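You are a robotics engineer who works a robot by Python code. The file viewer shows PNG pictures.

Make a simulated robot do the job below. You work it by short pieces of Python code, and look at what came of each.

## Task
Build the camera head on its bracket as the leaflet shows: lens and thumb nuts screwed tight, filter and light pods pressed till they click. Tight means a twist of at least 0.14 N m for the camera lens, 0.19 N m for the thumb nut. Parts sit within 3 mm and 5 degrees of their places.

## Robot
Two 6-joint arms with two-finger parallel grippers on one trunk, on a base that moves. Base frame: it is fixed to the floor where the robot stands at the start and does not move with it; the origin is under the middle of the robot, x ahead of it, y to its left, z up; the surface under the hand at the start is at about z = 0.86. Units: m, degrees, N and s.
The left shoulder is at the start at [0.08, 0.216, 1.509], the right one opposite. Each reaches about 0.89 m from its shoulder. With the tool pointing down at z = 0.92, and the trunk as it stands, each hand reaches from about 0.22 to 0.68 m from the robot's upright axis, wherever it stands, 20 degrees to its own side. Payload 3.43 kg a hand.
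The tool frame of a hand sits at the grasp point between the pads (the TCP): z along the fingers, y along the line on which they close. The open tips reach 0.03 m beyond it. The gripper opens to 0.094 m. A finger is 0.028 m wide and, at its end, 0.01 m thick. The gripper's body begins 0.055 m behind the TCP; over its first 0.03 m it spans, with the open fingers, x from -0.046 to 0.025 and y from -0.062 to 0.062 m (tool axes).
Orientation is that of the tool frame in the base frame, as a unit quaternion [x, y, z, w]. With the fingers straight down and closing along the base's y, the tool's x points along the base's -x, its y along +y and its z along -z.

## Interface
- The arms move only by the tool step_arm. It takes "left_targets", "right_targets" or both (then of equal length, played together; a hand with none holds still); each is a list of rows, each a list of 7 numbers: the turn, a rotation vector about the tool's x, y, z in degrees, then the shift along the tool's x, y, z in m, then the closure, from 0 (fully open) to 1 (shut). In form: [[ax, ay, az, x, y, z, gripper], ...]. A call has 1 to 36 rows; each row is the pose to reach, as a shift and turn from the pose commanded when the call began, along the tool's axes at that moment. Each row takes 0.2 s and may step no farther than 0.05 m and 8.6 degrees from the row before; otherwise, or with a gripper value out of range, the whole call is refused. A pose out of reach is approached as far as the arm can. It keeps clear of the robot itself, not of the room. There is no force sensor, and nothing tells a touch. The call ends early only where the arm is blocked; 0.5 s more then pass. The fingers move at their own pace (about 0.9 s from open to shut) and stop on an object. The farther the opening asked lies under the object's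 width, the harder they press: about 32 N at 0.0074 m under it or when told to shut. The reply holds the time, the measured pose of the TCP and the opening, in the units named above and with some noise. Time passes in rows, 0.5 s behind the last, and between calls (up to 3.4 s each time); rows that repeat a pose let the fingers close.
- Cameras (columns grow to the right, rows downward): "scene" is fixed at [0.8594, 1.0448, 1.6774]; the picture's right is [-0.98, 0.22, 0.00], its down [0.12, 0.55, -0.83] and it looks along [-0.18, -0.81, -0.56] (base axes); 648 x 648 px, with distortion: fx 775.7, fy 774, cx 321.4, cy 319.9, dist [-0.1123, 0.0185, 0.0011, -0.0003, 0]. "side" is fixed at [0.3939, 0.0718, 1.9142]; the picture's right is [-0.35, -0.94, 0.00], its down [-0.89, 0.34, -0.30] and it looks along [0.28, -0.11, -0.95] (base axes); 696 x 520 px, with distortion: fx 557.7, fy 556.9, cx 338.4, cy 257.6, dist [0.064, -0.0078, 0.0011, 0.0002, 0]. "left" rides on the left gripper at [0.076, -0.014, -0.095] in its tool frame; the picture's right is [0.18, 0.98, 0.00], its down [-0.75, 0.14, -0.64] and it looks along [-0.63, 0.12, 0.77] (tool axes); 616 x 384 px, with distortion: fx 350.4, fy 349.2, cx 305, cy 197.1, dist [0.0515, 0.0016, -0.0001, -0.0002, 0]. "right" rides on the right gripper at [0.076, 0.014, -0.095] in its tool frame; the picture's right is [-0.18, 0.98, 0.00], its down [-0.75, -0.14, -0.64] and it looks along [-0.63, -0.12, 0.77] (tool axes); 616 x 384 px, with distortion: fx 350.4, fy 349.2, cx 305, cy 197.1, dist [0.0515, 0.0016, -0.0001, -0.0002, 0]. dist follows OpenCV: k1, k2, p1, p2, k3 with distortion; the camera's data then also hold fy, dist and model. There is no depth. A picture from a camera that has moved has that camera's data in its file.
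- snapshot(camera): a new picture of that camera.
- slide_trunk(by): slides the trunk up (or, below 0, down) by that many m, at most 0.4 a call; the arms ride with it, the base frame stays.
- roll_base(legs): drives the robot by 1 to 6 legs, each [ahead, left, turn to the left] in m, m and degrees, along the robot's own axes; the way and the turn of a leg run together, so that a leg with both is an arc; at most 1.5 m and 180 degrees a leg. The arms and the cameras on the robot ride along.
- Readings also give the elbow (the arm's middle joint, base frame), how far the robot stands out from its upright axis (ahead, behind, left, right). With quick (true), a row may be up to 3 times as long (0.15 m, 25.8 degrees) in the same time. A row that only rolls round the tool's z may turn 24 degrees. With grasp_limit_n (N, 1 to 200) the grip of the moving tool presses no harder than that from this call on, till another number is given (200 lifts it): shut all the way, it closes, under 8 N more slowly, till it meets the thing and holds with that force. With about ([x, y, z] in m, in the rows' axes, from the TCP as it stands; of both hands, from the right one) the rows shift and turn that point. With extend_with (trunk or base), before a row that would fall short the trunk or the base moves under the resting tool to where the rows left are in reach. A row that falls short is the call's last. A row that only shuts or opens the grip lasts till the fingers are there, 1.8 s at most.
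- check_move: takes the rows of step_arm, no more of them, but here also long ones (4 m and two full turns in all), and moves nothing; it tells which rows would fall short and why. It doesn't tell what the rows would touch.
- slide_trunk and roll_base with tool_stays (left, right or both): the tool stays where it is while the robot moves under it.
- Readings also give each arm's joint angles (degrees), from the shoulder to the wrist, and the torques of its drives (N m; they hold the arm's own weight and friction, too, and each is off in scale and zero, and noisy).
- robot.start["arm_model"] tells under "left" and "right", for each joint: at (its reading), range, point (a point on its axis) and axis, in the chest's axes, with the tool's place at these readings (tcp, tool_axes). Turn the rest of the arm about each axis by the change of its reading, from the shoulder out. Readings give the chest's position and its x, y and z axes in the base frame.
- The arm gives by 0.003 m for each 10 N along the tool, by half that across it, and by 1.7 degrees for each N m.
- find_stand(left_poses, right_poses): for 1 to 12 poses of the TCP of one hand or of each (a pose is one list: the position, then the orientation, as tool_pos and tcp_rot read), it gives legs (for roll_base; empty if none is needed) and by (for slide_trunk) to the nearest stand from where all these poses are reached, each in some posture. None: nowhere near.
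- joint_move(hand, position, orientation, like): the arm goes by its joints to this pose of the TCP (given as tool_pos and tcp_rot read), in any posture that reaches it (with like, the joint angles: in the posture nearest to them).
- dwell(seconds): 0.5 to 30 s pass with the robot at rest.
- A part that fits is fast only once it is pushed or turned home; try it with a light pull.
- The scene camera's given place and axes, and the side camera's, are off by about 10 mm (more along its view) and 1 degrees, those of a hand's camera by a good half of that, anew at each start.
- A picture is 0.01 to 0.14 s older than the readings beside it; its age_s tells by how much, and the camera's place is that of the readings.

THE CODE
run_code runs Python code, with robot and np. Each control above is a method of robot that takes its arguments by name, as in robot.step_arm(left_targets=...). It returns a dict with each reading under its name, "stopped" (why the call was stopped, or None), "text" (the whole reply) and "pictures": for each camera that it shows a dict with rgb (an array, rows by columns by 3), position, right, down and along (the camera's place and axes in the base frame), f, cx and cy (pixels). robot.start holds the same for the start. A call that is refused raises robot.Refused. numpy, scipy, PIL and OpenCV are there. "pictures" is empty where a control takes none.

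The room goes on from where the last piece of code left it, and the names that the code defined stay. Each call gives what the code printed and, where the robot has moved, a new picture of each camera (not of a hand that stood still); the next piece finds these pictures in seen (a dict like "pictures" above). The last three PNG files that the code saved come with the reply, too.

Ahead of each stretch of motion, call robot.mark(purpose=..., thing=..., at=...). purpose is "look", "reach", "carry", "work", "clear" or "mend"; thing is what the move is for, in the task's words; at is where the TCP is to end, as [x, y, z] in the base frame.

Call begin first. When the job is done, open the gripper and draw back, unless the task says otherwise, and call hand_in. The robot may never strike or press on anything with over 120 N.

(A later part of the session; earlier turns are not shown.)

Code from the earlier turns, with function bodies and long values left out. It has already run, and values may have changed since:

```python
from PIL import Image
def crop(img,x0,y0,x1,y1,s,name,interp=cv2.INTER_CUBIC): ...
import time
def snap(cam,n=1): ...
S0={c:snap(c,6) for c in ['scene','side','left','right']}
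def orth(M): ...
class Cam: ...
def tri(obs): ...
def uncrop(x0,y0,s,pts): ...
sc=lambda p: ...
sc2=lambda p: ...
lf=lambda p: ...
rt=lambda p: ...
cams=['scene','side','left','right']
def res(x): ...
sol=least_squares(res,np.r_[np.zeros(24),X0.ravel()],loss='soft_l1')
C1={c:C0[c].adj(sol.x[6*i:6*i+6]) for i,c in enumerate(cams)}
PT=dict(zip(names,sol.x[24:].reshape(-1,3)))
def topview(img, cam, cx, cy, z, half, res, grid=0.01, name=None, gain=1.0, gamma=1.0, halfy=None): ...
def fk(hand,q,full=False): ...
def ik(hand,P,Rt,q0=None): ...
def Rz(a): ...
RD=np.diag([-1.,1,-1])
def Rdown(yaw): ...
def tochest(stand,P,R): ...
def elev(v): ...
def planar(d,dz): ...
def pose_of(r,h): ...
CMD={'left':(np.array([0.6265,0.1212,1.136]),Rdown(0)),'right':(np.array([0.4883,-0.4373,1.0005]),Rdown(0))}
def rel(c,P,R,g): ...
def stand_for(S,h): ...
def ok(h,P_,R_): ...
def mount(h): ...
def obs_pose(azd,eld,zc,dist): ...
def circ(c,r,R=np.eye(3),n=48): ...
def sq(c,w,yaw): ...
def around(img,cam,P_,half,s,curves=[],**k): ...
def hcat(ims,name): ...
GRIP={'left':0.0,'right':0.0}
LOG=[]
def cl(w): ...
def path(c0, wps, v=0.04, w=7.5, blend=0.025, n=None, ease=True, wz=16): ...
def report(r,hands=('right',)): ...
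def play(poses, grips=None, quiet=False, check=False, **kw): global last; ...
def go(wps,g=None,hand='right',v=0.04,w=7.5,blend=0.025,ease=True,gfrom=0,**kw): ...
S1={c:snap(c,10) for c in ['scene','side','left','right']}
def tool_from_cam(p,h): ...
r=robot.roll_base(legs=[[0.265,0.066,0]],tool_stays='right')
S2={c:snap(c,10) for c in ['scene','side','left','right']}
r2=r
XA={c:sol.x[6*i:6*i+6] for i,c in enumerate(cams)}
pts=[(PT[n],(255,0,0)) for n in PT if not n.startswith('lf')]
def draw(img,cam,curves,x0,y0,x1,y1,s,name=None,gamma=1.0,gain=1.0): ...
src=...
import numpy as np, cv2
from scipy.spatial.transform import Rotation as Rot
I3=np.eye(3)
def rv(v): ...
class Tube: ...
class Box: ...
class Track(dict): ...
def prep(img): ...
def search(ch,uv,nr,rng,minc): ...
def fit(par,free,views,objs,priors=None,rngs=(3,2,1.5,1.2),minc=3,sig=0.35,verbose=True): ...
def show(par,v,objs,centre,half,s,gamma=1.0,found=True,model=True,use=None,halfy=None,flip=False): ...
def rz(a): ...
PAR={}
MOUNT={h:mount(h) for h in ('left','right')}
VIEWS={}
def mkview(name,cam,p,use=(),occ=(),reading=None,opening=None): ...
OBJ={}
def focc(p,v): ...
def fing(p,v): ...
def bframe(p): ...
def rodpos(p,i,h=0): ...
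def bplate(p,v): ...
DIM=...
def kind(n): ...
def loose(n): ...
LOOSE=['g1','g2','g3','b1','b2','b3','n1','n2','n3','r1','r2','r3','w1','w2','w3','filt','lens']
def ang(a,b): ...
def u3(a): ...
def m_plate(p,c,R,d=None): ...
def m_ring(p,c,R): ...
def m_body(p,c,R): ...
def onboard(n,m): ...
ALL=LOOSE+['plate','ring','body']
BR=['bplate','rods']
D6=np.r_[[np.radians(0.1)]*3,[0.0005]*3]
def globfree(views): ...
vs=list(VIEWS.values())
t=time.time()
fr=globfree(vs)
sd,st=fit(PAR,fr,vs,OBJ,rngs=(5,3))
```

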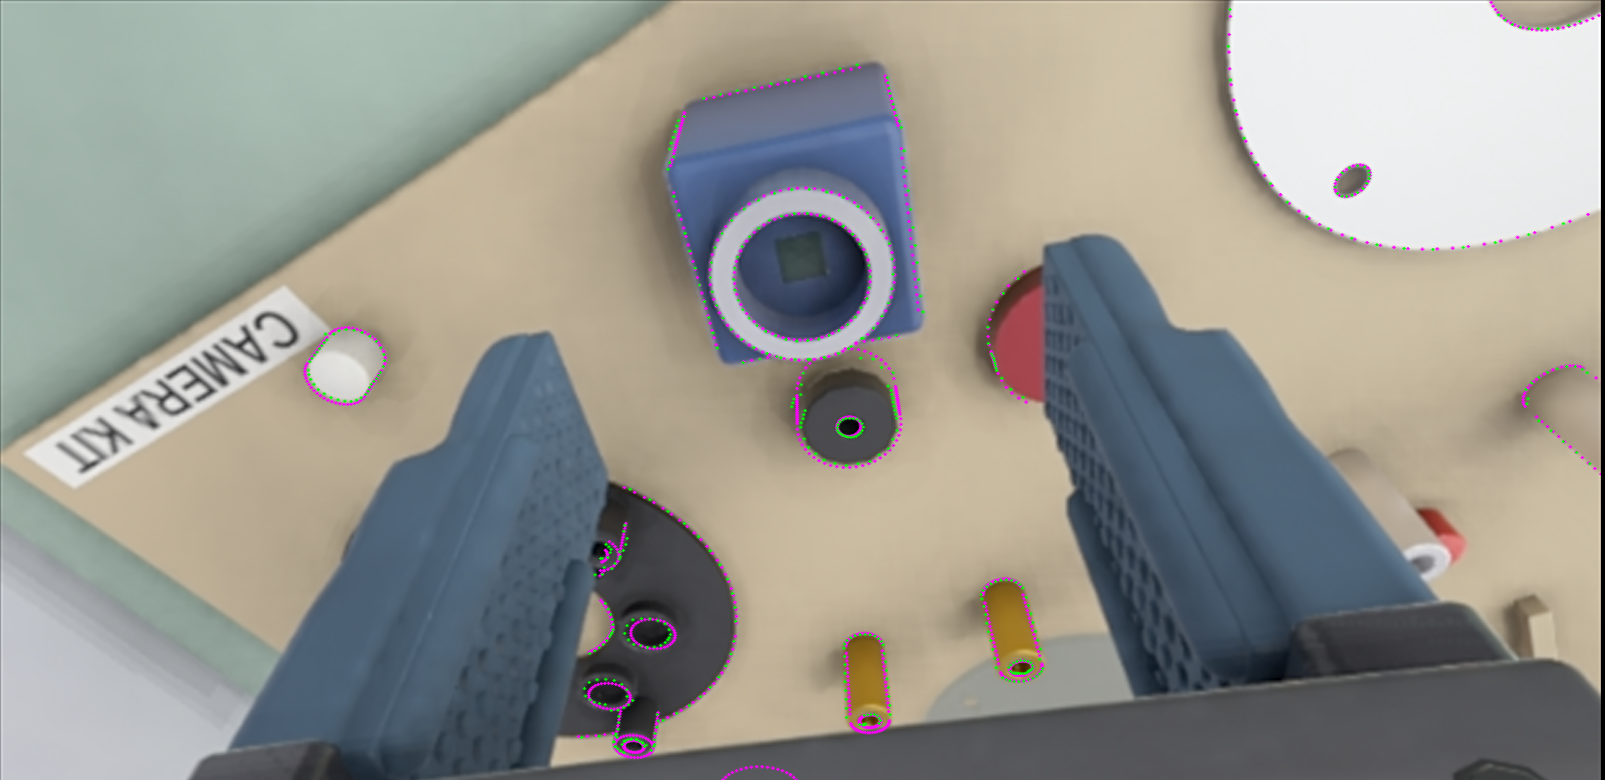

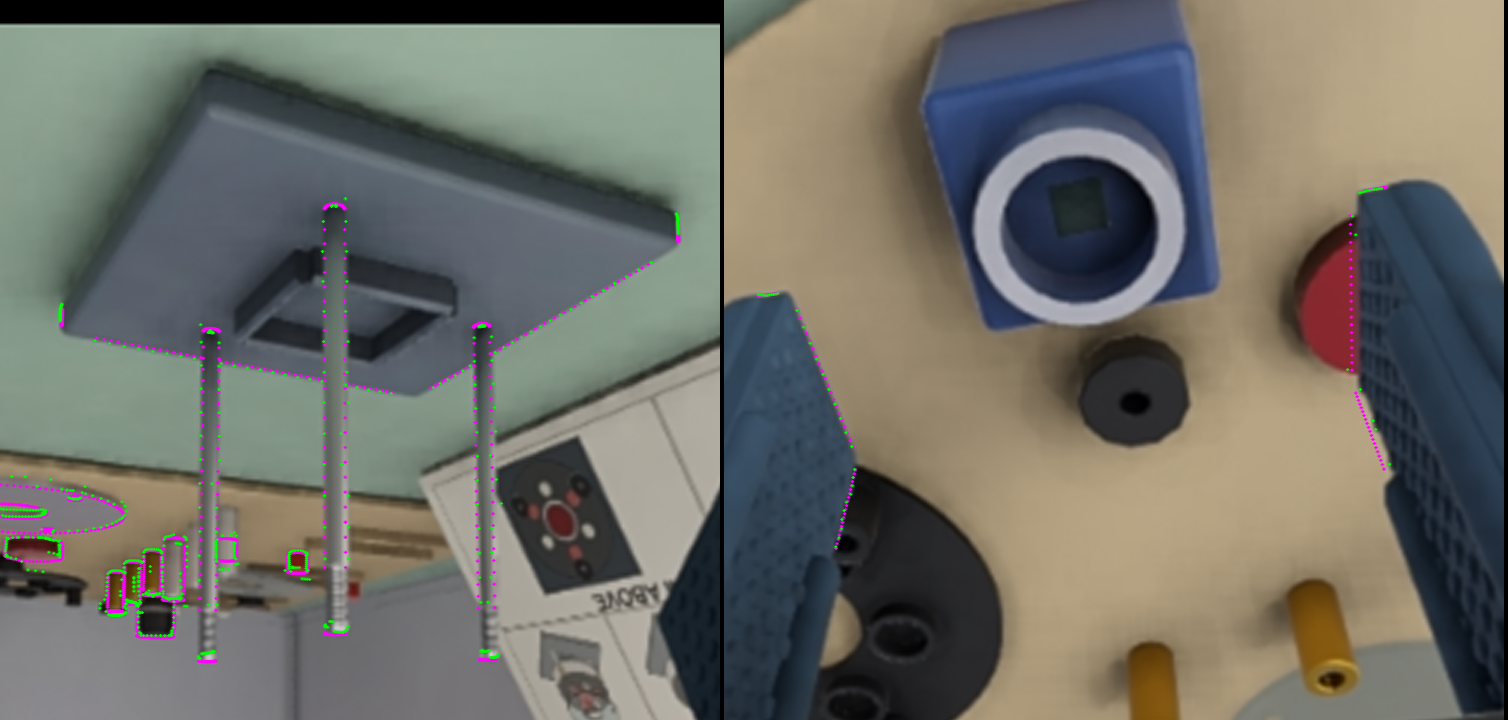

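```python
src=src.replace("par[k]=par[k]+dx[idx[k]].reshape(par[k].shape)","par[k]=np.array(par[k]+dx[idx[k]].reshape(par[k].shape))"); exec(src)
PAR['dim_n']=np.array([0.012,0.003,0.016,0.008])
def nutobj(n):
    def f(p,v):
        ro,ri,h,h0=p['dim_n']; return [Tube([*p['xy_'+n],float(p['zb'])+h0],ro,h-h0,ri,e='Tibs')]
    OBJ[n]=f
for n in ('n1','n2','n3'): nutobj(n)
OBJ['rods']=lambda p,v:[Tube(rodpos(p,i),p['rod'][1],p['rod'][2],e='Tbs' if v['cam'](p).t[2]>1.05 else 'bs',n=36,sr=(0.05,0.85)) for i in range(3)]
fr=globfree(vs); fr.update(bk=[0.005,0.005,0.02],bz=0.005,zb=0.005,p_plate=[0.005,0.005,0.03],p_ring=[0.005,0.005,0.03],p_body=[0.005,0.005,0.05]); fr.update({'xy_'+n:0.003 for n in LOOSE})
fr.update({k:0.0015 for k in PAR if k.startswith('dim_')}); fr.update(bdim=[0.001,0,0],rod=[0.0005,0.0005,0.002],fing=([0.014,0.030,0,0.0008],[0.0005,0.0001,0.001,0]))
t=time.time()
sd,st=fit(PAR,fr,vs,OBJ,rngs=(3.5,2.5,1.5,1.2)); print(time.time()-t)
for k in fr:
    if not k.startswith('xy'): print(k,PAR[k]*1000,np.round(sd[k]*1000,2))
hcat([show(PAR,VIEWS['R0'],OBJ,(380,170),110,3.3,0.6),show(PAR,VIEWS['R2f'],OBJ,(320,150),125,3,halfy=120)],'b.png')
```

```text
19.890583038330078
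x_scene [ 9.6541  6.3301 29.726   3.1985 -5.112   6.5853] [0.74 0.75 0.85 1.05 1.06 1.44]
x_side [ 5.6224 -1.6308 -0.8534 -6.1503 -2.2087 -7.7247] [1.81 1.46 0.65 1.68 1.96 0.8 ]
x_left [ 4.9493  7.9326  8.5228 -1.0571 -2.7353  1.1557] [1.16 1.14 0.65 0.19 0.18 0.33]
x_right [-0.2758  3.6633  2.578  -2.2342  1.1146  4.4259] [1.35 1.19 0.58 0.18 0.2  0.35]
d_L0 [ 0.722  -0.7755 -0.6068  1.054   0.9796 -1.1379] [1.1  1.25 0.88 0.32 0.35 0.3 ]
d_R0 [ 0.5357  1.132   0.4777 -0.1413 -0.1114 -0.2287] [1.24 1.31 1.12 0.32 0.36 0.34]
d_L1 [-0.0131  0.0802 -1.2182 -0.6932 -0.1569  0.1813] [1.1  1.03 1.09 0.41 0.37 0.39]
d_R1 [-0.6838 -0.9999 -1.3786 -0.3589 -0.0177  0.9618] [1.01 1.1  0.83 0.25 0.26 0.27]
d_L2 [ 1.1857 -0.8338 -0.0416 -0.3219 -0.1462  0.2744] [1.09 0.96 1.06 0.35 0.39 0.34]
d_R2 [ 0.4345 -0.6983 -0.3757  0.7161 -0.4153 -0.1307] [1.   1.1  0.83 0.25 0.26 0.27]
bk [ 697.3402  229.6743 -128.5661] [0.3  0.33 0.9 ]
bz 874.6365127517837 [0.33]
zb 869.518546634228 [0.39]
p_plate [ 619.1824 -107.9398  971.9199] [0.26 0.26 1.78]
p_ring [ 633.3972 -402.2631 -116.5386] [0.33 0.33 1.39]
p_body [ 569.5704 -251.7259 -441.2585] [0.28 0.27 2.2 ]
dim_g [ 6.949   3.0979 39.9087] [0.06 0.1  0.23]
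dim_b [ 6.8284  3.0395 29.7458] [0.04 0.08 0.13]
dim_n [12.0412  3.1356 13.7812  5.0508] [0.06 0.07 0.31 0.33]
dim_r [ 6.6362  0.     11.5134] [0.14 1.5  0.43]
dim_w [ 6.8367  0.     11.983 ] [0.05 1.5  0.19]
dim_filt [17.6341  0.      8.6134] [0.12 1.5  0.29]
dim_lens [15.3104  0.     40.0771] [0.18 1.5  0.46]
dim_plate [62.2277 17.7074  3.6632  3.3413] [0.06 0.07 0.15 0.05]
dim_ring [61.9785 22.1397  2.7488  6.8008  3.1836 15.4148] [0.09 0.07 0.18 0.07 0.08 0.14]
dim_sock [34.1167  9.      7.0528  5.3262] [0.07 1.5  0.04 0.12]
dim_body [21.7801 39.0017  2.5069 16.8788 12.6064 10.6284] [0.06 0.27 0.27 0.03 0.03 0.2 ]
bdim [70.0026 10.      1.5   ] [0.09 0.   0.  ]
rod [ 52.2577   2.7783 108.4239] [0.05 0.03 0.31]
fing [14.2072 30.0042  1.0252  0.8   ] [0.05 0.1  0.1  0.  ]
at 9 s; pictures: b.png
```

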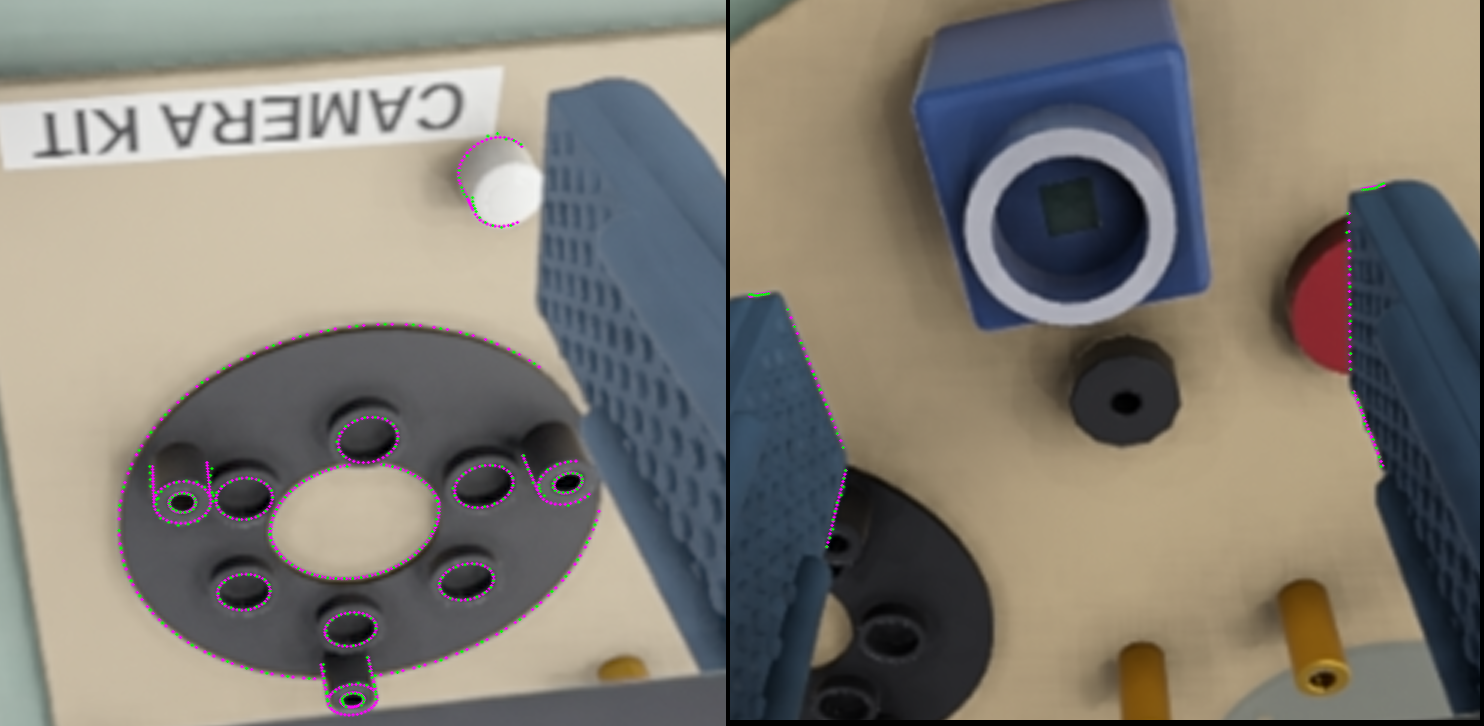

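```python
def go(wps,g=None,hand='right',v=0.04,w=7.5,blend=0.025,ease=True,gfrom=0,then=None,pre=None,after=None,**kw):
    # pre: closure set in a row of its own first; g: closure on the way; then: closure row at the end; after: more waypoints behind that row
    ps=[];gs=[]; g0=GRIP[hand]
    if pre is not None: ps.append(CMD[hand]); gs.append(pre); g0=pre
    if wps:
        p=path(CMD[hand],wps,v,w,blend,ease=ease); ps+=p; gs+=[g0 if (g is None or i<gfrom) else g for i in range(len(p))]
    if then is not None: ps.append(ps[-1] if ps else CMD[hand]); gs.append(then)
    if after: p=path(ps[-1],after,v,w,blend); ps+=p; gs+=[gs[-1]]*len(p)
    return play({hand:ps},{hand:gs},**kw)
P_,R_=VIEWS['R2']['tool'](PAR); print(P_,Rot.from_matrix(R_@RD.T).as_euler('xyz',degrees=True))
CMD['right']=(P_,Rdown(Rot.from_matrix(R_@RD.T).as_euler('xyz',degrees=True)[2]))
CMD['left']=VIEWS['L2']['tool'](PAR)
ZB=float(PAR['zb']); bx,by,byaw=PAR['p_body']; byaw=np.degrees(byaw)
tg=[bx,by,ZB+0.027+0.03]
robot.mark(purpose='reach',thing='camera body',at=tg)
r=go([([bx,by,0.965],Rdown(byaw)),(tg,Rdown(byaw))],g=cl(0.062),v=0.02,then=1.0)
```

```text
[ 0.5683 -0.2503  0.9843] [ -0.1713  -0.0475 -26.2034]
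right t 11.7 P [ 0.568  -0.2518  0.9251] meas-cmd mm [-1.6 -0.1 -1.4] deg [-0.06  0.25 -0.01] open 0.0431 q [24.7, -17.0, 0.0, 109.9, -0.2, -93.0, 0.6] tq [-0.19, 3.72, -0.3, 6.91, 0.09, 0.12, -0.01] zc 1.5069
at 12 s; pictures: scene, right, side
```

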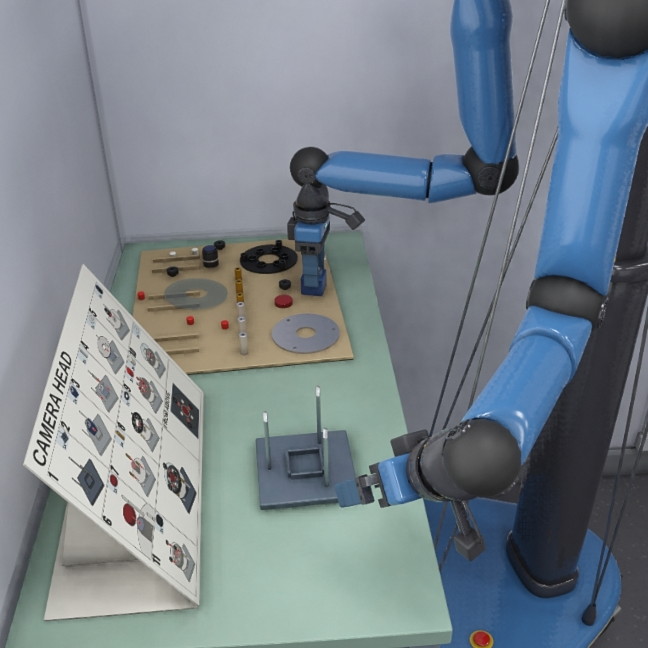

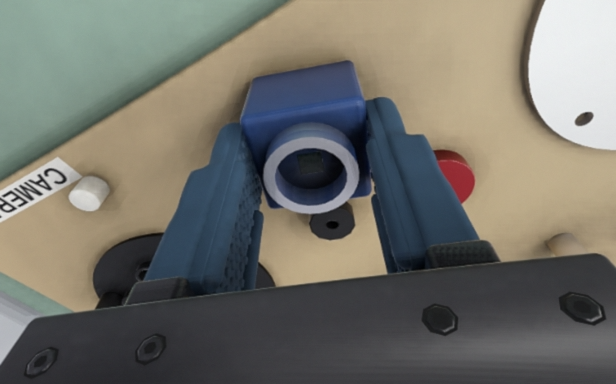

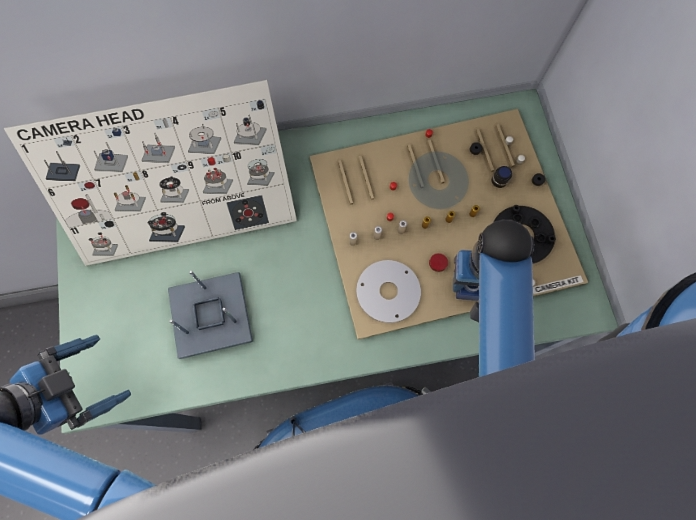

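```python
def look(name,cam='right',use=(),occ=(),n=8):
    p=snap(cam,n); return mkview(name,cam,p,use,occ,reading=last if cam in ('left','right') else None)
def eul(R): return Rot.from_matrix(R).as_euler('xyz',degrees=True)
look('R3',use=['w1','n1','filt','plate','ring','body'])
PAR['pock']=np.array([0.0228,0.003,0.008,0.001])
def pocket(p,v):
    c,R=bframe(p); w,t,h,r=p['pock']
    return [Box(c+R@rz(k*np.pi/2)@[w+t/2,0,h/2],[t/2,w,h/2],R@rz(k*np.pi/2),r=r*0,e='all',ids=[(1,1,1),(1,-1,1),(1,1,-1),(1,-1,-1)]) for k in range(4)]
OBJ['pocket']=pocket
vv=[dict(VIEWS[k],use=['pocket'],occ=['rods']) for k in ('L0','L2','scene1','side1')]
sd,st=fit(PAR,{'pock':[0.001,0.001,0.001,0]},vv,OBJ,rngs=(2,1.5,1.2)); print(PAR['pock'],sd)
v=VIEWS['R3']; pb=PAR['p_body'].copy()
sd,st=fit(PAR,{v['key']:(np.zeros(6),D6),'p_body':[0.002,0.002,0.03]},[v],OBJ,rngs=(5,3,2,1.2)); print(PAR[v['key']]*1000,(PAR['p_body']-pb)*1000,st)
def set_held(n,v,c,R):
    P_,R_=v['tool'](PAR); Rp=R_@RD   # frame riding with the tool, z up
    PAR['h_'+n]=np.r_[Rot.from_matrix(Rp.T@R).as_rotvec(),Rp.T@(np.array(c)-P_)]
def held_pose(p,n,tool):
    P_,R_=tool; Rp=R_@RD; h=p['h_'+n]; return P_+Rp@h[3:],Rp@rv(h[:3])
def tool_for(n,c,R):
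    h=PAR['h_'+n]; Rp=R@rv(h[:3]).T; return np.array(c)-Rp@h[3:],Rp@RD
set_held('body',v,[*PAR['p_body'][:2],ZB],rz(PAR['p_body'][2])); PAR['p_body']=pb; print(PAR['h_body']*1000)
P_,R_=v['tool'](PAR); print((P_-CMD['right'][0])*1000,eul(R_@CMD['right'][1].T))
hcat([show(PAR,vv[0],OBJ,bframe(PAR)[0],45,7),show(PAR,v,OBJ,(310,140),100,3.15)],'a.png')
BC,BRm=bframe(PAR); BY=np.degrees(PAR['bk'][2])
Pt,Rt=tool_for('body',BC+[0,0,0.016],BRm); Rt=Rdown(BY)
P0=CMD['right'][0]
wps=[(P0+[0,0,0.05],CMD['right'][1]),([0.665,0.08,1.052],Rt),([Pt[0],Pt[1],1.055],Rt),(Pt,Rt)]
print(go(wps,check=True))
```

```text
[0.0233 0.0029 0.0083 0.001 ] {'pock': array([0.0001, 0.0001, 0.0001, 0.    ])}
[-2.63   -1.5225 -1.3104  0.7428  0.0435  0.8437] [-0.2496 -0.3038 15.9539] [('R3', 'w1', 40, np.float64(0.17114544685001487)), ('R3', 'n1', 56, np.float64(0.1921534273833787)), ('R3', 'filt', 10, np.float64(0.42847237303252517)), ('R3', 'plate', 30, np.float64(0.09218164859336729)), ('R3', 'ring', 18, np.float64(0.15910943809790679)), ('R3', 'body', 106, np.float64(0.10432484679888014))]
[  4.8345   0.4622  17.5041   0.6537   0.129  -56.3794]
[-0.8044  0.118  -0.621 ] [-0.2626  0.0921 -0.089 ]
every row is in reach
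at 12 s; pictures: scene, side, a.png
```

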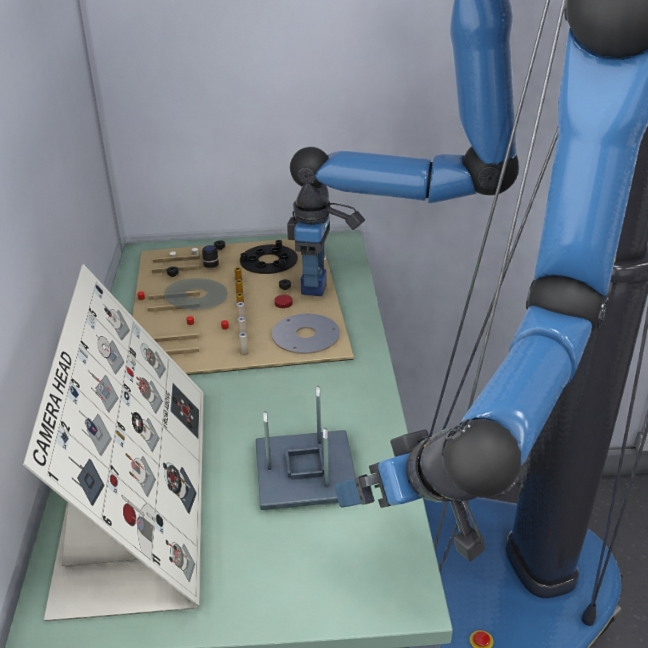

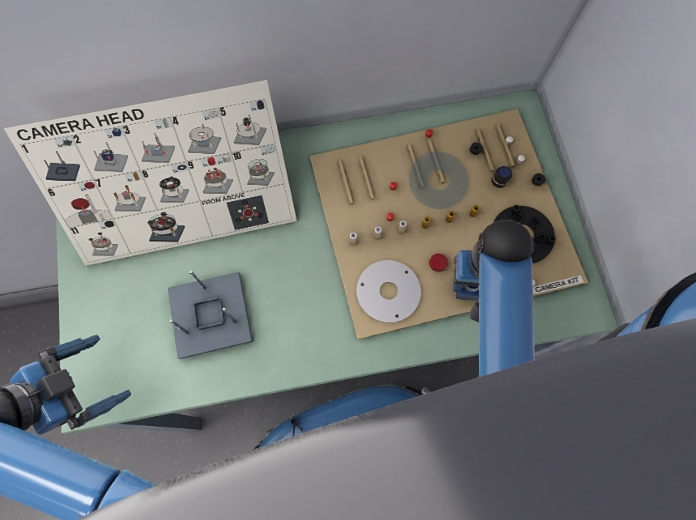

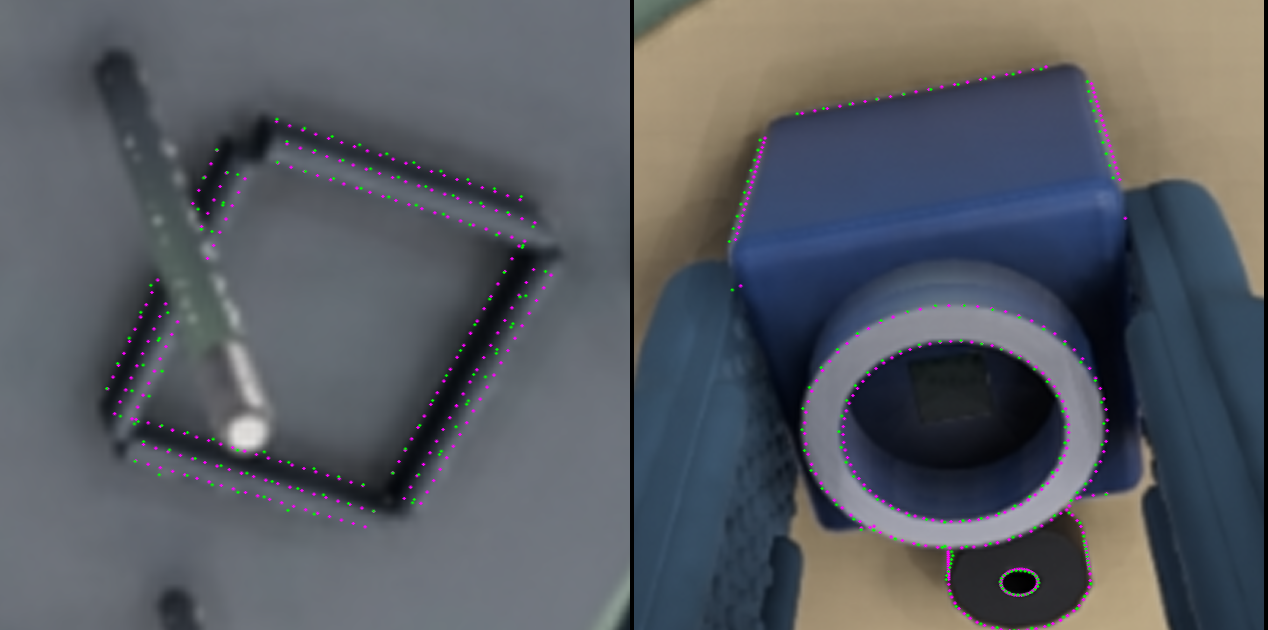

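```python
robot.mark(purpose='carry',thing='camera body',at=list(Pt))
r=go(wps,v=0.04,blend=0.02)
OBJ['hbody']=lambda p,v:m_body(p,*held_pose(p,'body',VIEWS[v['via']]['tool'](p)))
def look3(name,held,static,occ=(),cams=('right','left','scene'),n=8):
    out=[]
    for c in cams:
        p=snap(c,n)
        if c=='left':
            v=dict(VIEWS['L2'],name=name+'L',img=p['f32'],ch=prep(p['f32']),use=held+static,occ=['focc','rocc']+list(occ)); VIEWS[name+'L']=v
        else:
            v=mkview(name+{'right':'','scene':'S','side':'D'}[c],c,p,held+static,list(occ)+([] if c=='right' else ['rocc']),reading=last if c=='right' else None)
        v['via']=name; out.append(v)
    return out
def rocc(p,v):
    w=VIEWS[v['via']]; P,R=w['tool'](p)
    return focc(p,w)+[Box(P+R@[-0.01,0,-0.1],[0.04,0.066,0.047],R,e='')]
OBJ['rocc']=rocc
V=look3('R4',['hbody'],['bplate','rods','pocket'])
sd,st=fit(PAR,{'d_R4':(np.zeros(6),D6),'h_body':[0.005,0.005,0.02,0.0005,0.0005,0.0005]},V,OBJ,rngs=(4,2.5,1.5,1.2)); print(PAR['d_R4']*1000,PAR['h_body']*1000)
c,R=held_pose(PAR,'body',V[0]['tool'](PAR)); print('in bracket frame',(c-BC)@BRm*1000,eul(BRm.T@R))
hcat([show(PAR,V[0],OBJ,(310,140),140,2.5),show(PAR,V[1],OBJ,BC+[0,0,0.03],70,5,flip=True)],'a.png')
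```

```text
right t 16.0 P [0.6965 0.2306 0.9454] meas-cmd mm [-0.2  0.7 -1.6] deg [ 0.11 -0.01  0.03] open 0.0431 q [-47.0, 27.7, 0.0, 59.1, 0.1, -86.8, 54.4] tq [-0.44, 18.55, 0.02, 7.92, 0.04, -0.13, -0.07] zc 1.5069 
[ 1.2718 -2.0194 -1.0834  1.4178  1.2361 -0.3548] [  3.0444   0.4558   7.7372   0.8307   0.0296 -56.5461]
in bracket frame [ 0.712   1.7036 14.1391] [ 0.3536 -0.0277  0.35  ]
at 16 s; pictures: scene, right, side, a.png
```

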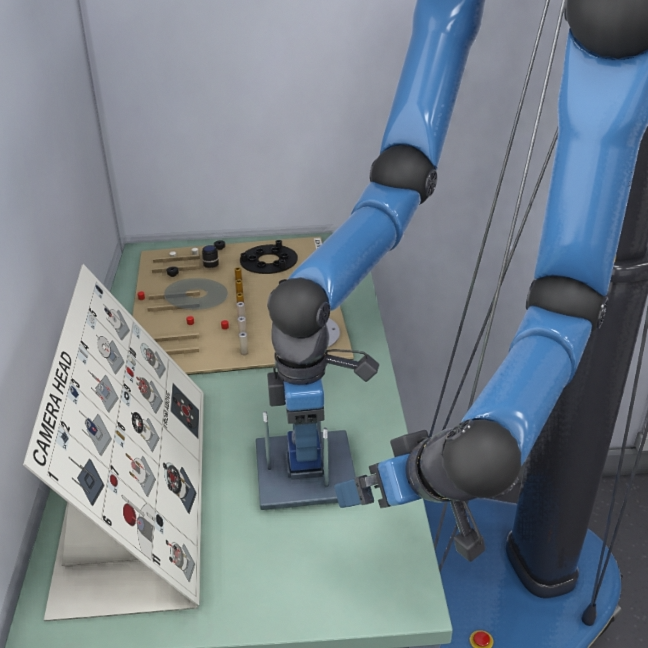

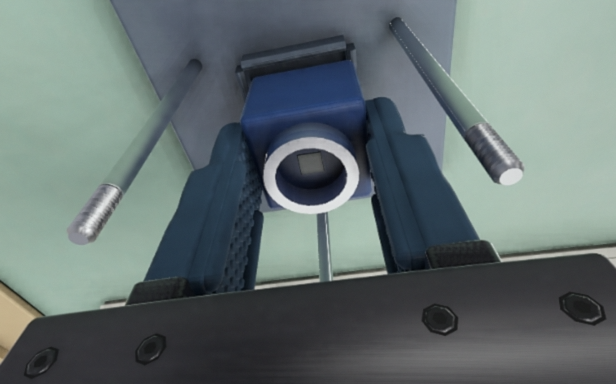

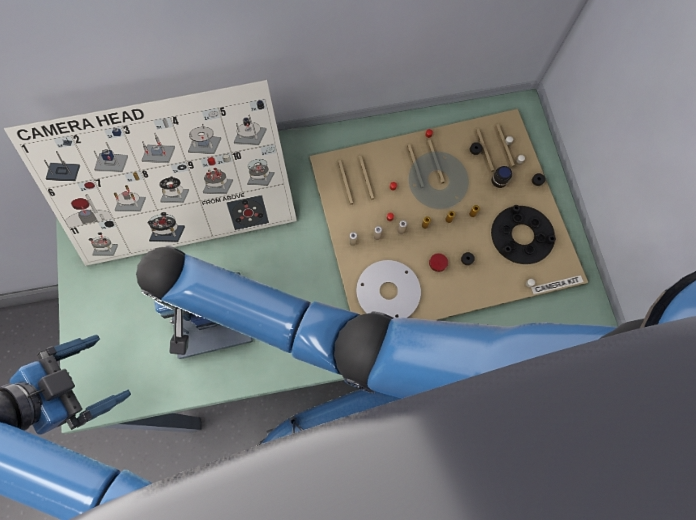

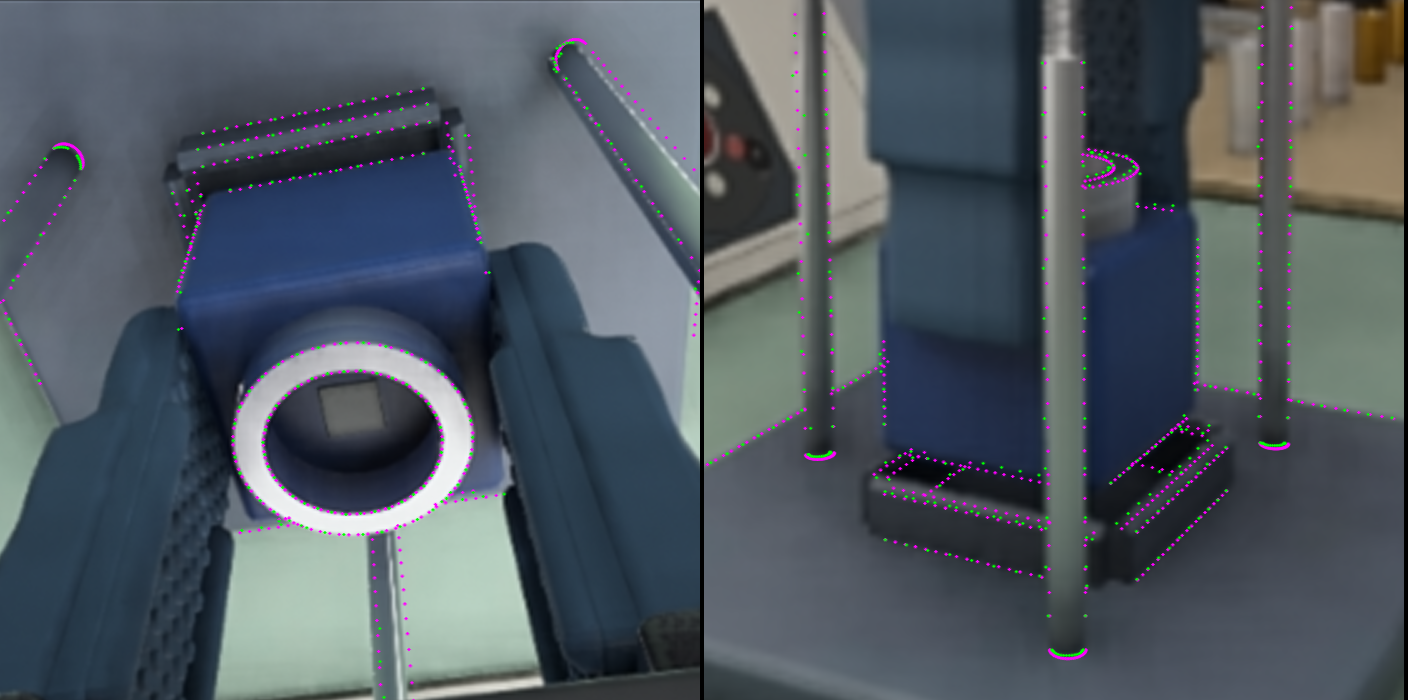

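```python
v=V[0]
hcat([show(PAR,v,OBJ,rodpos(PAR,1,0.1),50,5),show(PAR,v,OBJ,rodpos(PAR,2,0.1),50,5),show(PAR,v,OBJ,(325,245),50,5)],'a.png')
hcat([show(PAR,V[1],OBJ,rodpos(PAR,1,0.1),25,10,flip=True),show(PAR,VIEWS['L2'],OBJ,rodpos(PAR,2,0.1),25,10,flip=True),show(PAR,VIEWS['L2'],OBJ,rodpos(PAR,0,0.1),25,10,flip=True)],'b.png')
```

```text
at 16 s; pictures: a.png, b.png
```

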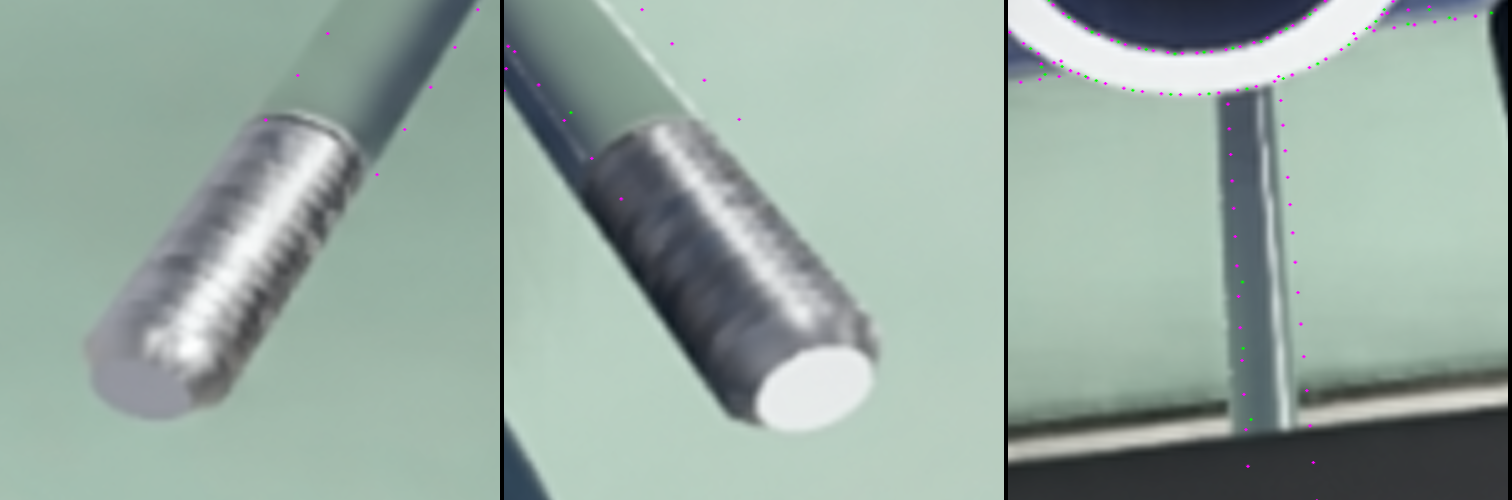

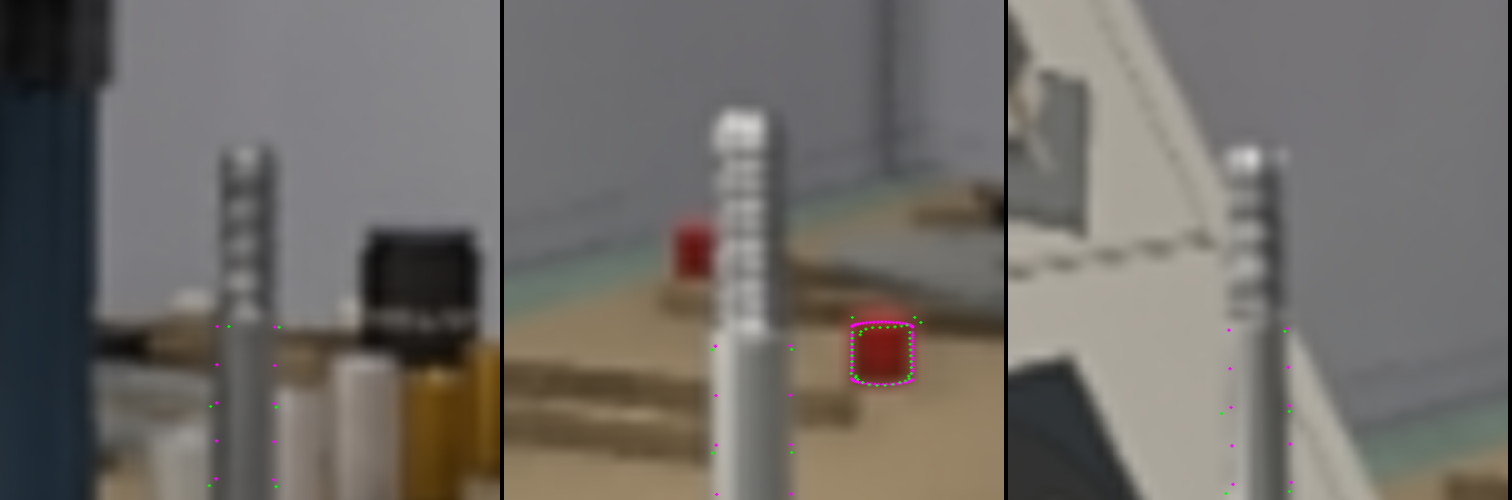

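```python
def unshow(v,centre,half,s,px):
    c=v['cam'](PAR).proj(np.array(centre,float)) if len(centre)==3 else np.array(centre); o=np.round(c-half); return (np.array(px)+0.5)/s-0.5+o
uB=unshow(v,rodpos(PAR,1,0.1),50,5,(142,387)); uC=unshow(v,rodpos(PAR,2,0.1),50,5,(310,389)); print(uB,uC)
PAR['rod']=np.array([0.052,0.003,0.109]); PAR['rtop']=np.array([0.0022,0.0029,0.016])
def rods(p,v):
    out=[]; rt_,rth,lt=p['rtop']; H=p['rod'][2]; near=v['kind']=='right'
    for i in range(3):
        out.append(Tube(rodpos(p,i),p['rod'][1],H-lt,e='s' if v.get('bare',True) else '',n=36,sr=(0.05,0.95)))
        out.append(Tube(rodpos(p,i,H-lt),rth,lt-0.0008,e='s' if v['kind'] in('right','left') else '',n=24,sr=(0.1,0.9)))
        if v['kind']=='right' or v['name']=='L0': out.append(Tube(rodpos(p,i,H),rt_,1e-6,e='t',n=20,occ=False))
    return out
OBJ['rods']=rods
def pri(p):
    cam=VIEWS['R4']['cam'](p); H=p['rod'][2]
    return np.r_[cam.proj(rodpos(p,1,H))-uB,cam.proj(rodpos(p,2,H))-uC]/0.15
def globalfit(vs,extra={},priors=None,rngs=(3,2,1.5,1.2),dims=True):
    fr=globfree(vs); fr.update(bk=[0.005,0.005,0.02],bz=0.005,zb=0.005,p_plate=[0.005,0.005,0.03],p_ring=[0.005,0.005,0.03],p_body=[0.005,0.005,0.05]); fr.update({'xy_'+n:0.003 for n in LOOSE})
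    if dims:
        fr.update({k:0.001 for k in PAR if k.startswith('dim_')}); fr.update(bdim=([0.07,0.01,0.0015],[0.0003,0,0]),rod=([0.052,0.003,0.109],[0.0001,0.0002,0.002]),rtop=[0.0003,0.0002,0],pock=[0.0005,0.0005,0.0005,0],fing=([0.014,0.030,0,0.0008],[0.0005,0.0001,0.001,0]))
    fr.update(extra); sd,st=fit(PAR,fr,vs,OBJ,priors=priors,rngs=rngs); return fr,sd,st
VIEWS['R3']['use']=['w1','n1','filt','plate','ring']
for k in ('L0','L2','scene1','side1'): VIEWS[k]['use']=list(set(VIEWS[k]['use']+['pocket']))
vs=list(VIEWS.values()); t=time.time()
fr,sd,st=globalfit(vs,{'h_body':[0.005,0.005,0.02,0.001,0.001,0.001]},pri); print(time.time()-t)
for k in fr:
    if k[:2] in('x_','d_','h_') or k in('bk','bz','zb','rod','rtop','pock','fing','bdim','dim_body'): print(k,np.round(PAR[k]*1000,2),np.round(sd[k]*1000,2))
BC,BRm=bframe(PAR); BY=np.degrees(PAR['bk'][2])
c,R=held_pose(PAR,'body',V[0]['tool'](PAR)); print('in bracket frame',(c-BC)@BRm*1000,eul(BRm.T@R))
hcat([show(PAR,V[0],OBJ,(300,140),250,2.8,halfy=140)],'a.png')
```

```text
[ 78. 238.] [510.6 176.4]
28.627053022384644
x_scene [ 9.65  6.5  29.78  3.12 -5.12 10.54] [0.65 0.66 0.75 0.91 0.91 1.15]
x_side [ 5.12 -0.01 -0.53 -7.29 -2.44 -5.3 ] [1.82 1.39 0.57 1.6  1.98 0.7 ]
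x_left [ 5.22  7.88  8.64 -1.43 -2.96  2.41] [1.11 1.11 0.6  0.18 0.17 0.29]
x_right [ 0.51  1.8   2.31 -1.94  1.23  4.52] [0.98 0.9  0.52 0.14 0.16 0.31]
d_L0 [ 0.38 -0.38 -1.2   0.59  0.59 -1.08] [1.06 1.18 0.83 0.28 0.3  0.27]
d_R0 [ 1.16  1.28  1.2  -0.23 -0.05 -0.65] [1.17 1.2  1.02 0.3  0.33 0.31]
d_L1 [-0.11  0.09 -1.41 -0.46 -0.44  0.07] [1.08 1.   1.08 0.39 0.34 0.38]
d_R1 [ 0.11 -0.23 -1.2  -0.55 -0.11  0.8 ] [0.86 0.94 0.72 0.22 0.23 0.23]
d_L2 [ 0.96 -1.78 -0.06 -0.81 -0.51  0.07] [1.06 0.81 1.04 0.3  0.34 0.3 ]
d_R2 [ 1.21  0.04 -0.23  0.52 -0.51 -0.3 ] [0.86 0.94 0.72 0.22 0.23 0.23]
d_R3 [-1.21 -1.29 -0.73  0.4  -0.11  0.64] [1.01 1.29 0.79 0.23 0.23 0.23]
d_R4 [-1.2  -0.46 -0.47  0.85  1.24  0.43] [0.83 1.01 0.88 0.25 0.25 0.24]
bk [ 696.91  228.56 -129.15] [0.26 0.26 0.71]
bz 874.34 [0.3]
zb 869.2 [0.34]
dim_body [21.68 38.91  1.9  16.87 12.61 10.94] [0.05 0.19 0.22 0.02 0.02 0.14]
bdim [69.85 10.    1.5 ] [0.06 0.   0.  ]
rod [ 52.07   2.93 109.71] [0.04 0.02 0.13]
rtop [ 2.01  2.24 16.  ] [0.02 0.02 0.  ]
pock [23.25  3.03  8.72  1.  ] [0.05 0.05 0.06 0.  ]
fing [14.14 30.01  1.    0.8 ] [0.04 0.1  0.09 0.  ]
h_body [ -0.6    0.16  -1.67   0.99  -0.11 -56.93] [2.06 1.73 3.57 0.17 0.1  0.29]
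in bracket frame [ 0.5223  2.5088 14.8421] [-0.0066  0.0277 -0.1204]
at 16 s; pictures: a.png
```

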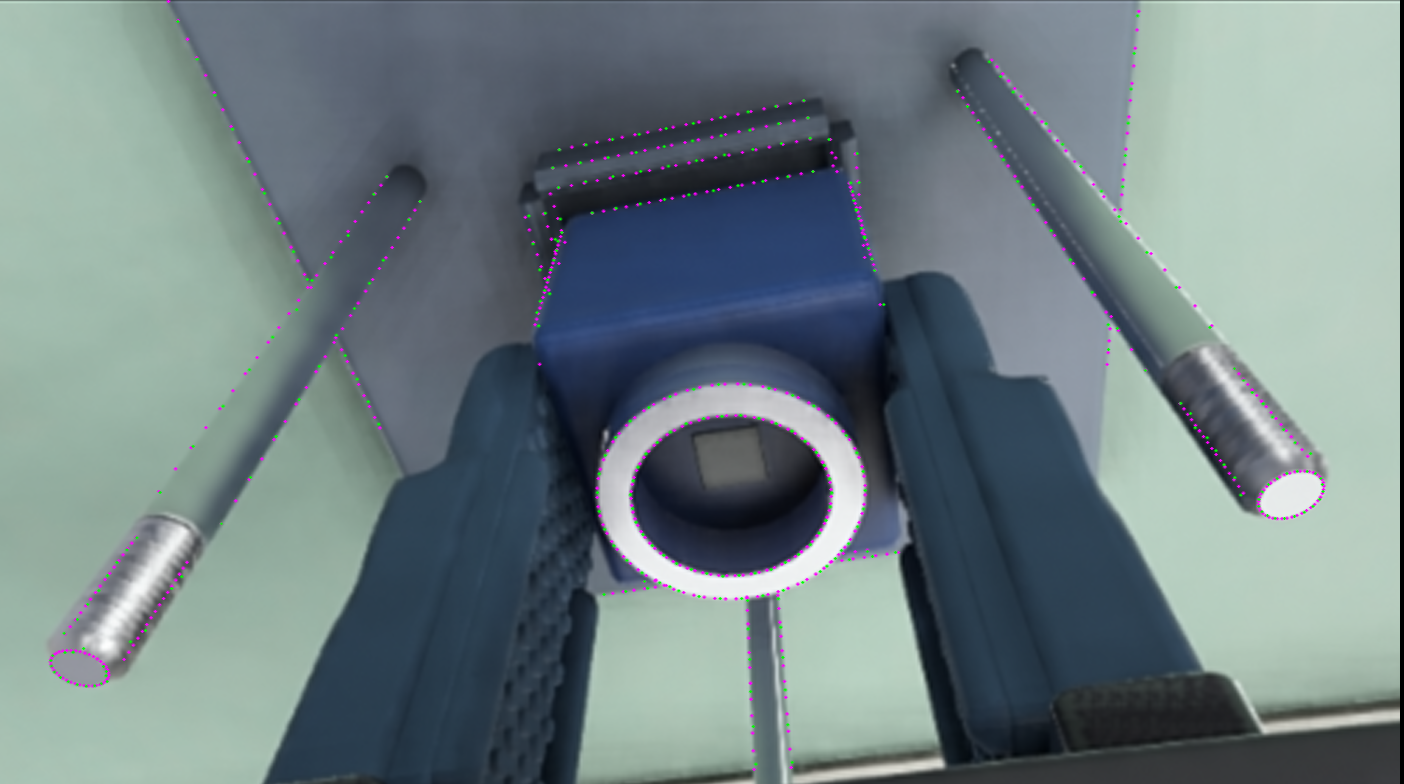

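```python
PAR['rtop'][1]=0.00278
def bdelta(d): return BRm@(np.array(d)/1000)
P0,R0=CMD['right']
tg=P0+bdelta([-0.5,-2.5,-15.0])
robot.mark(purpose='carry',thing='camera body',at=list(tg))
r=go([(P0+bdelta([-0.5,-2.5,-3]),R0),(tg,R0)],v=0.004,blend=0.001)
def est(name,held,static=('bplate','rods','pocket'),hs=[0.005,0.005,0.01,0.0003,0.0003,0.0003],occ=(),cams=('right','left','scene'),rngs=(4,2.5,1.5,1.2),init=None,priors=None):
    global V
    V=look3(name,['h'+held],list(static),occ,cams)
    # start from the commanded pose plus the last seen offset
    P_,R_=V[0]['meas']; PAR['d_'+name]=np.r_[np.zeros(3),(CMD['right'][0]+OFF-P_)*0.7+0.3*RDO] if init is None else np.array(init,float)
    sd,st=fit(PAR,{'d_'+name:(np.r_[0,0,0,RDO],D6*1.5),'h_'+held:hs},V,OBJ,rngs=rngs,priors=priors)
    return tell(held)
def tell(held):
    global OFF
    tl=V[0]['tool'](PAR); OFF=tl[0]-CMD['right'][0]
    c,R=held_pose(PAR,held,tl); b=(c-BC)@BRm*1000
    print('d',np.round(PAR[V[0]['key']]*1000,2),'h',np.round(PAR['h_'+held]*1000,2),'true-cmd',np.round(OFF*1000,2),np.round(eul(tl[1]@CMD['right'][1].T),2))
    print('in bracket frame',np.round(b,2),np.round(eul(BRm.T@R),2)); return b,BRm.T@R
OFF=V[0]['tool'](PAR)[0]-P0; RDO=PAR['d_R4'][3:].copy(); print(OFF*1000)
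b,R=est('R5','body')
hcat([show(PAR,V[0],OBJ,(310,140),140,2.2),show(PAR,V[1],OBJ,BC+[0,0,0.03],70,4.4,flip=True)],'a.png')
```

```text
right t 17.3 P [0.6962 0.2279 0.9307] meas-cmd mm [ 0.3  0.4 -1.3] deg [-0.11  0.01 -0.09] open 0.0431 q [-46.8, 28.1, 0.0, 56.0, 0.0, -84.1, 54.2] tq [-0.29, 16.79, -1.17, 6.91, -0.1, 0.36, 0.02] zc 1.5083 
[ 0.1124  1.27   -0.9077]
d [ 0.51  0.53 -0.33  0.51  1.4   0.89] h [  5.52  -1.36  -6.47   0.98   0.22 -56.8 ] true-cmd [0.58 0.89 0.19] [-0.06  0.03 -0.05]
in bracket frame [ 0.52 -0.07  1.07] [ 0.25 -0.05 -0.39]
at 17 s; pictures: scene, right, side, a.png
```

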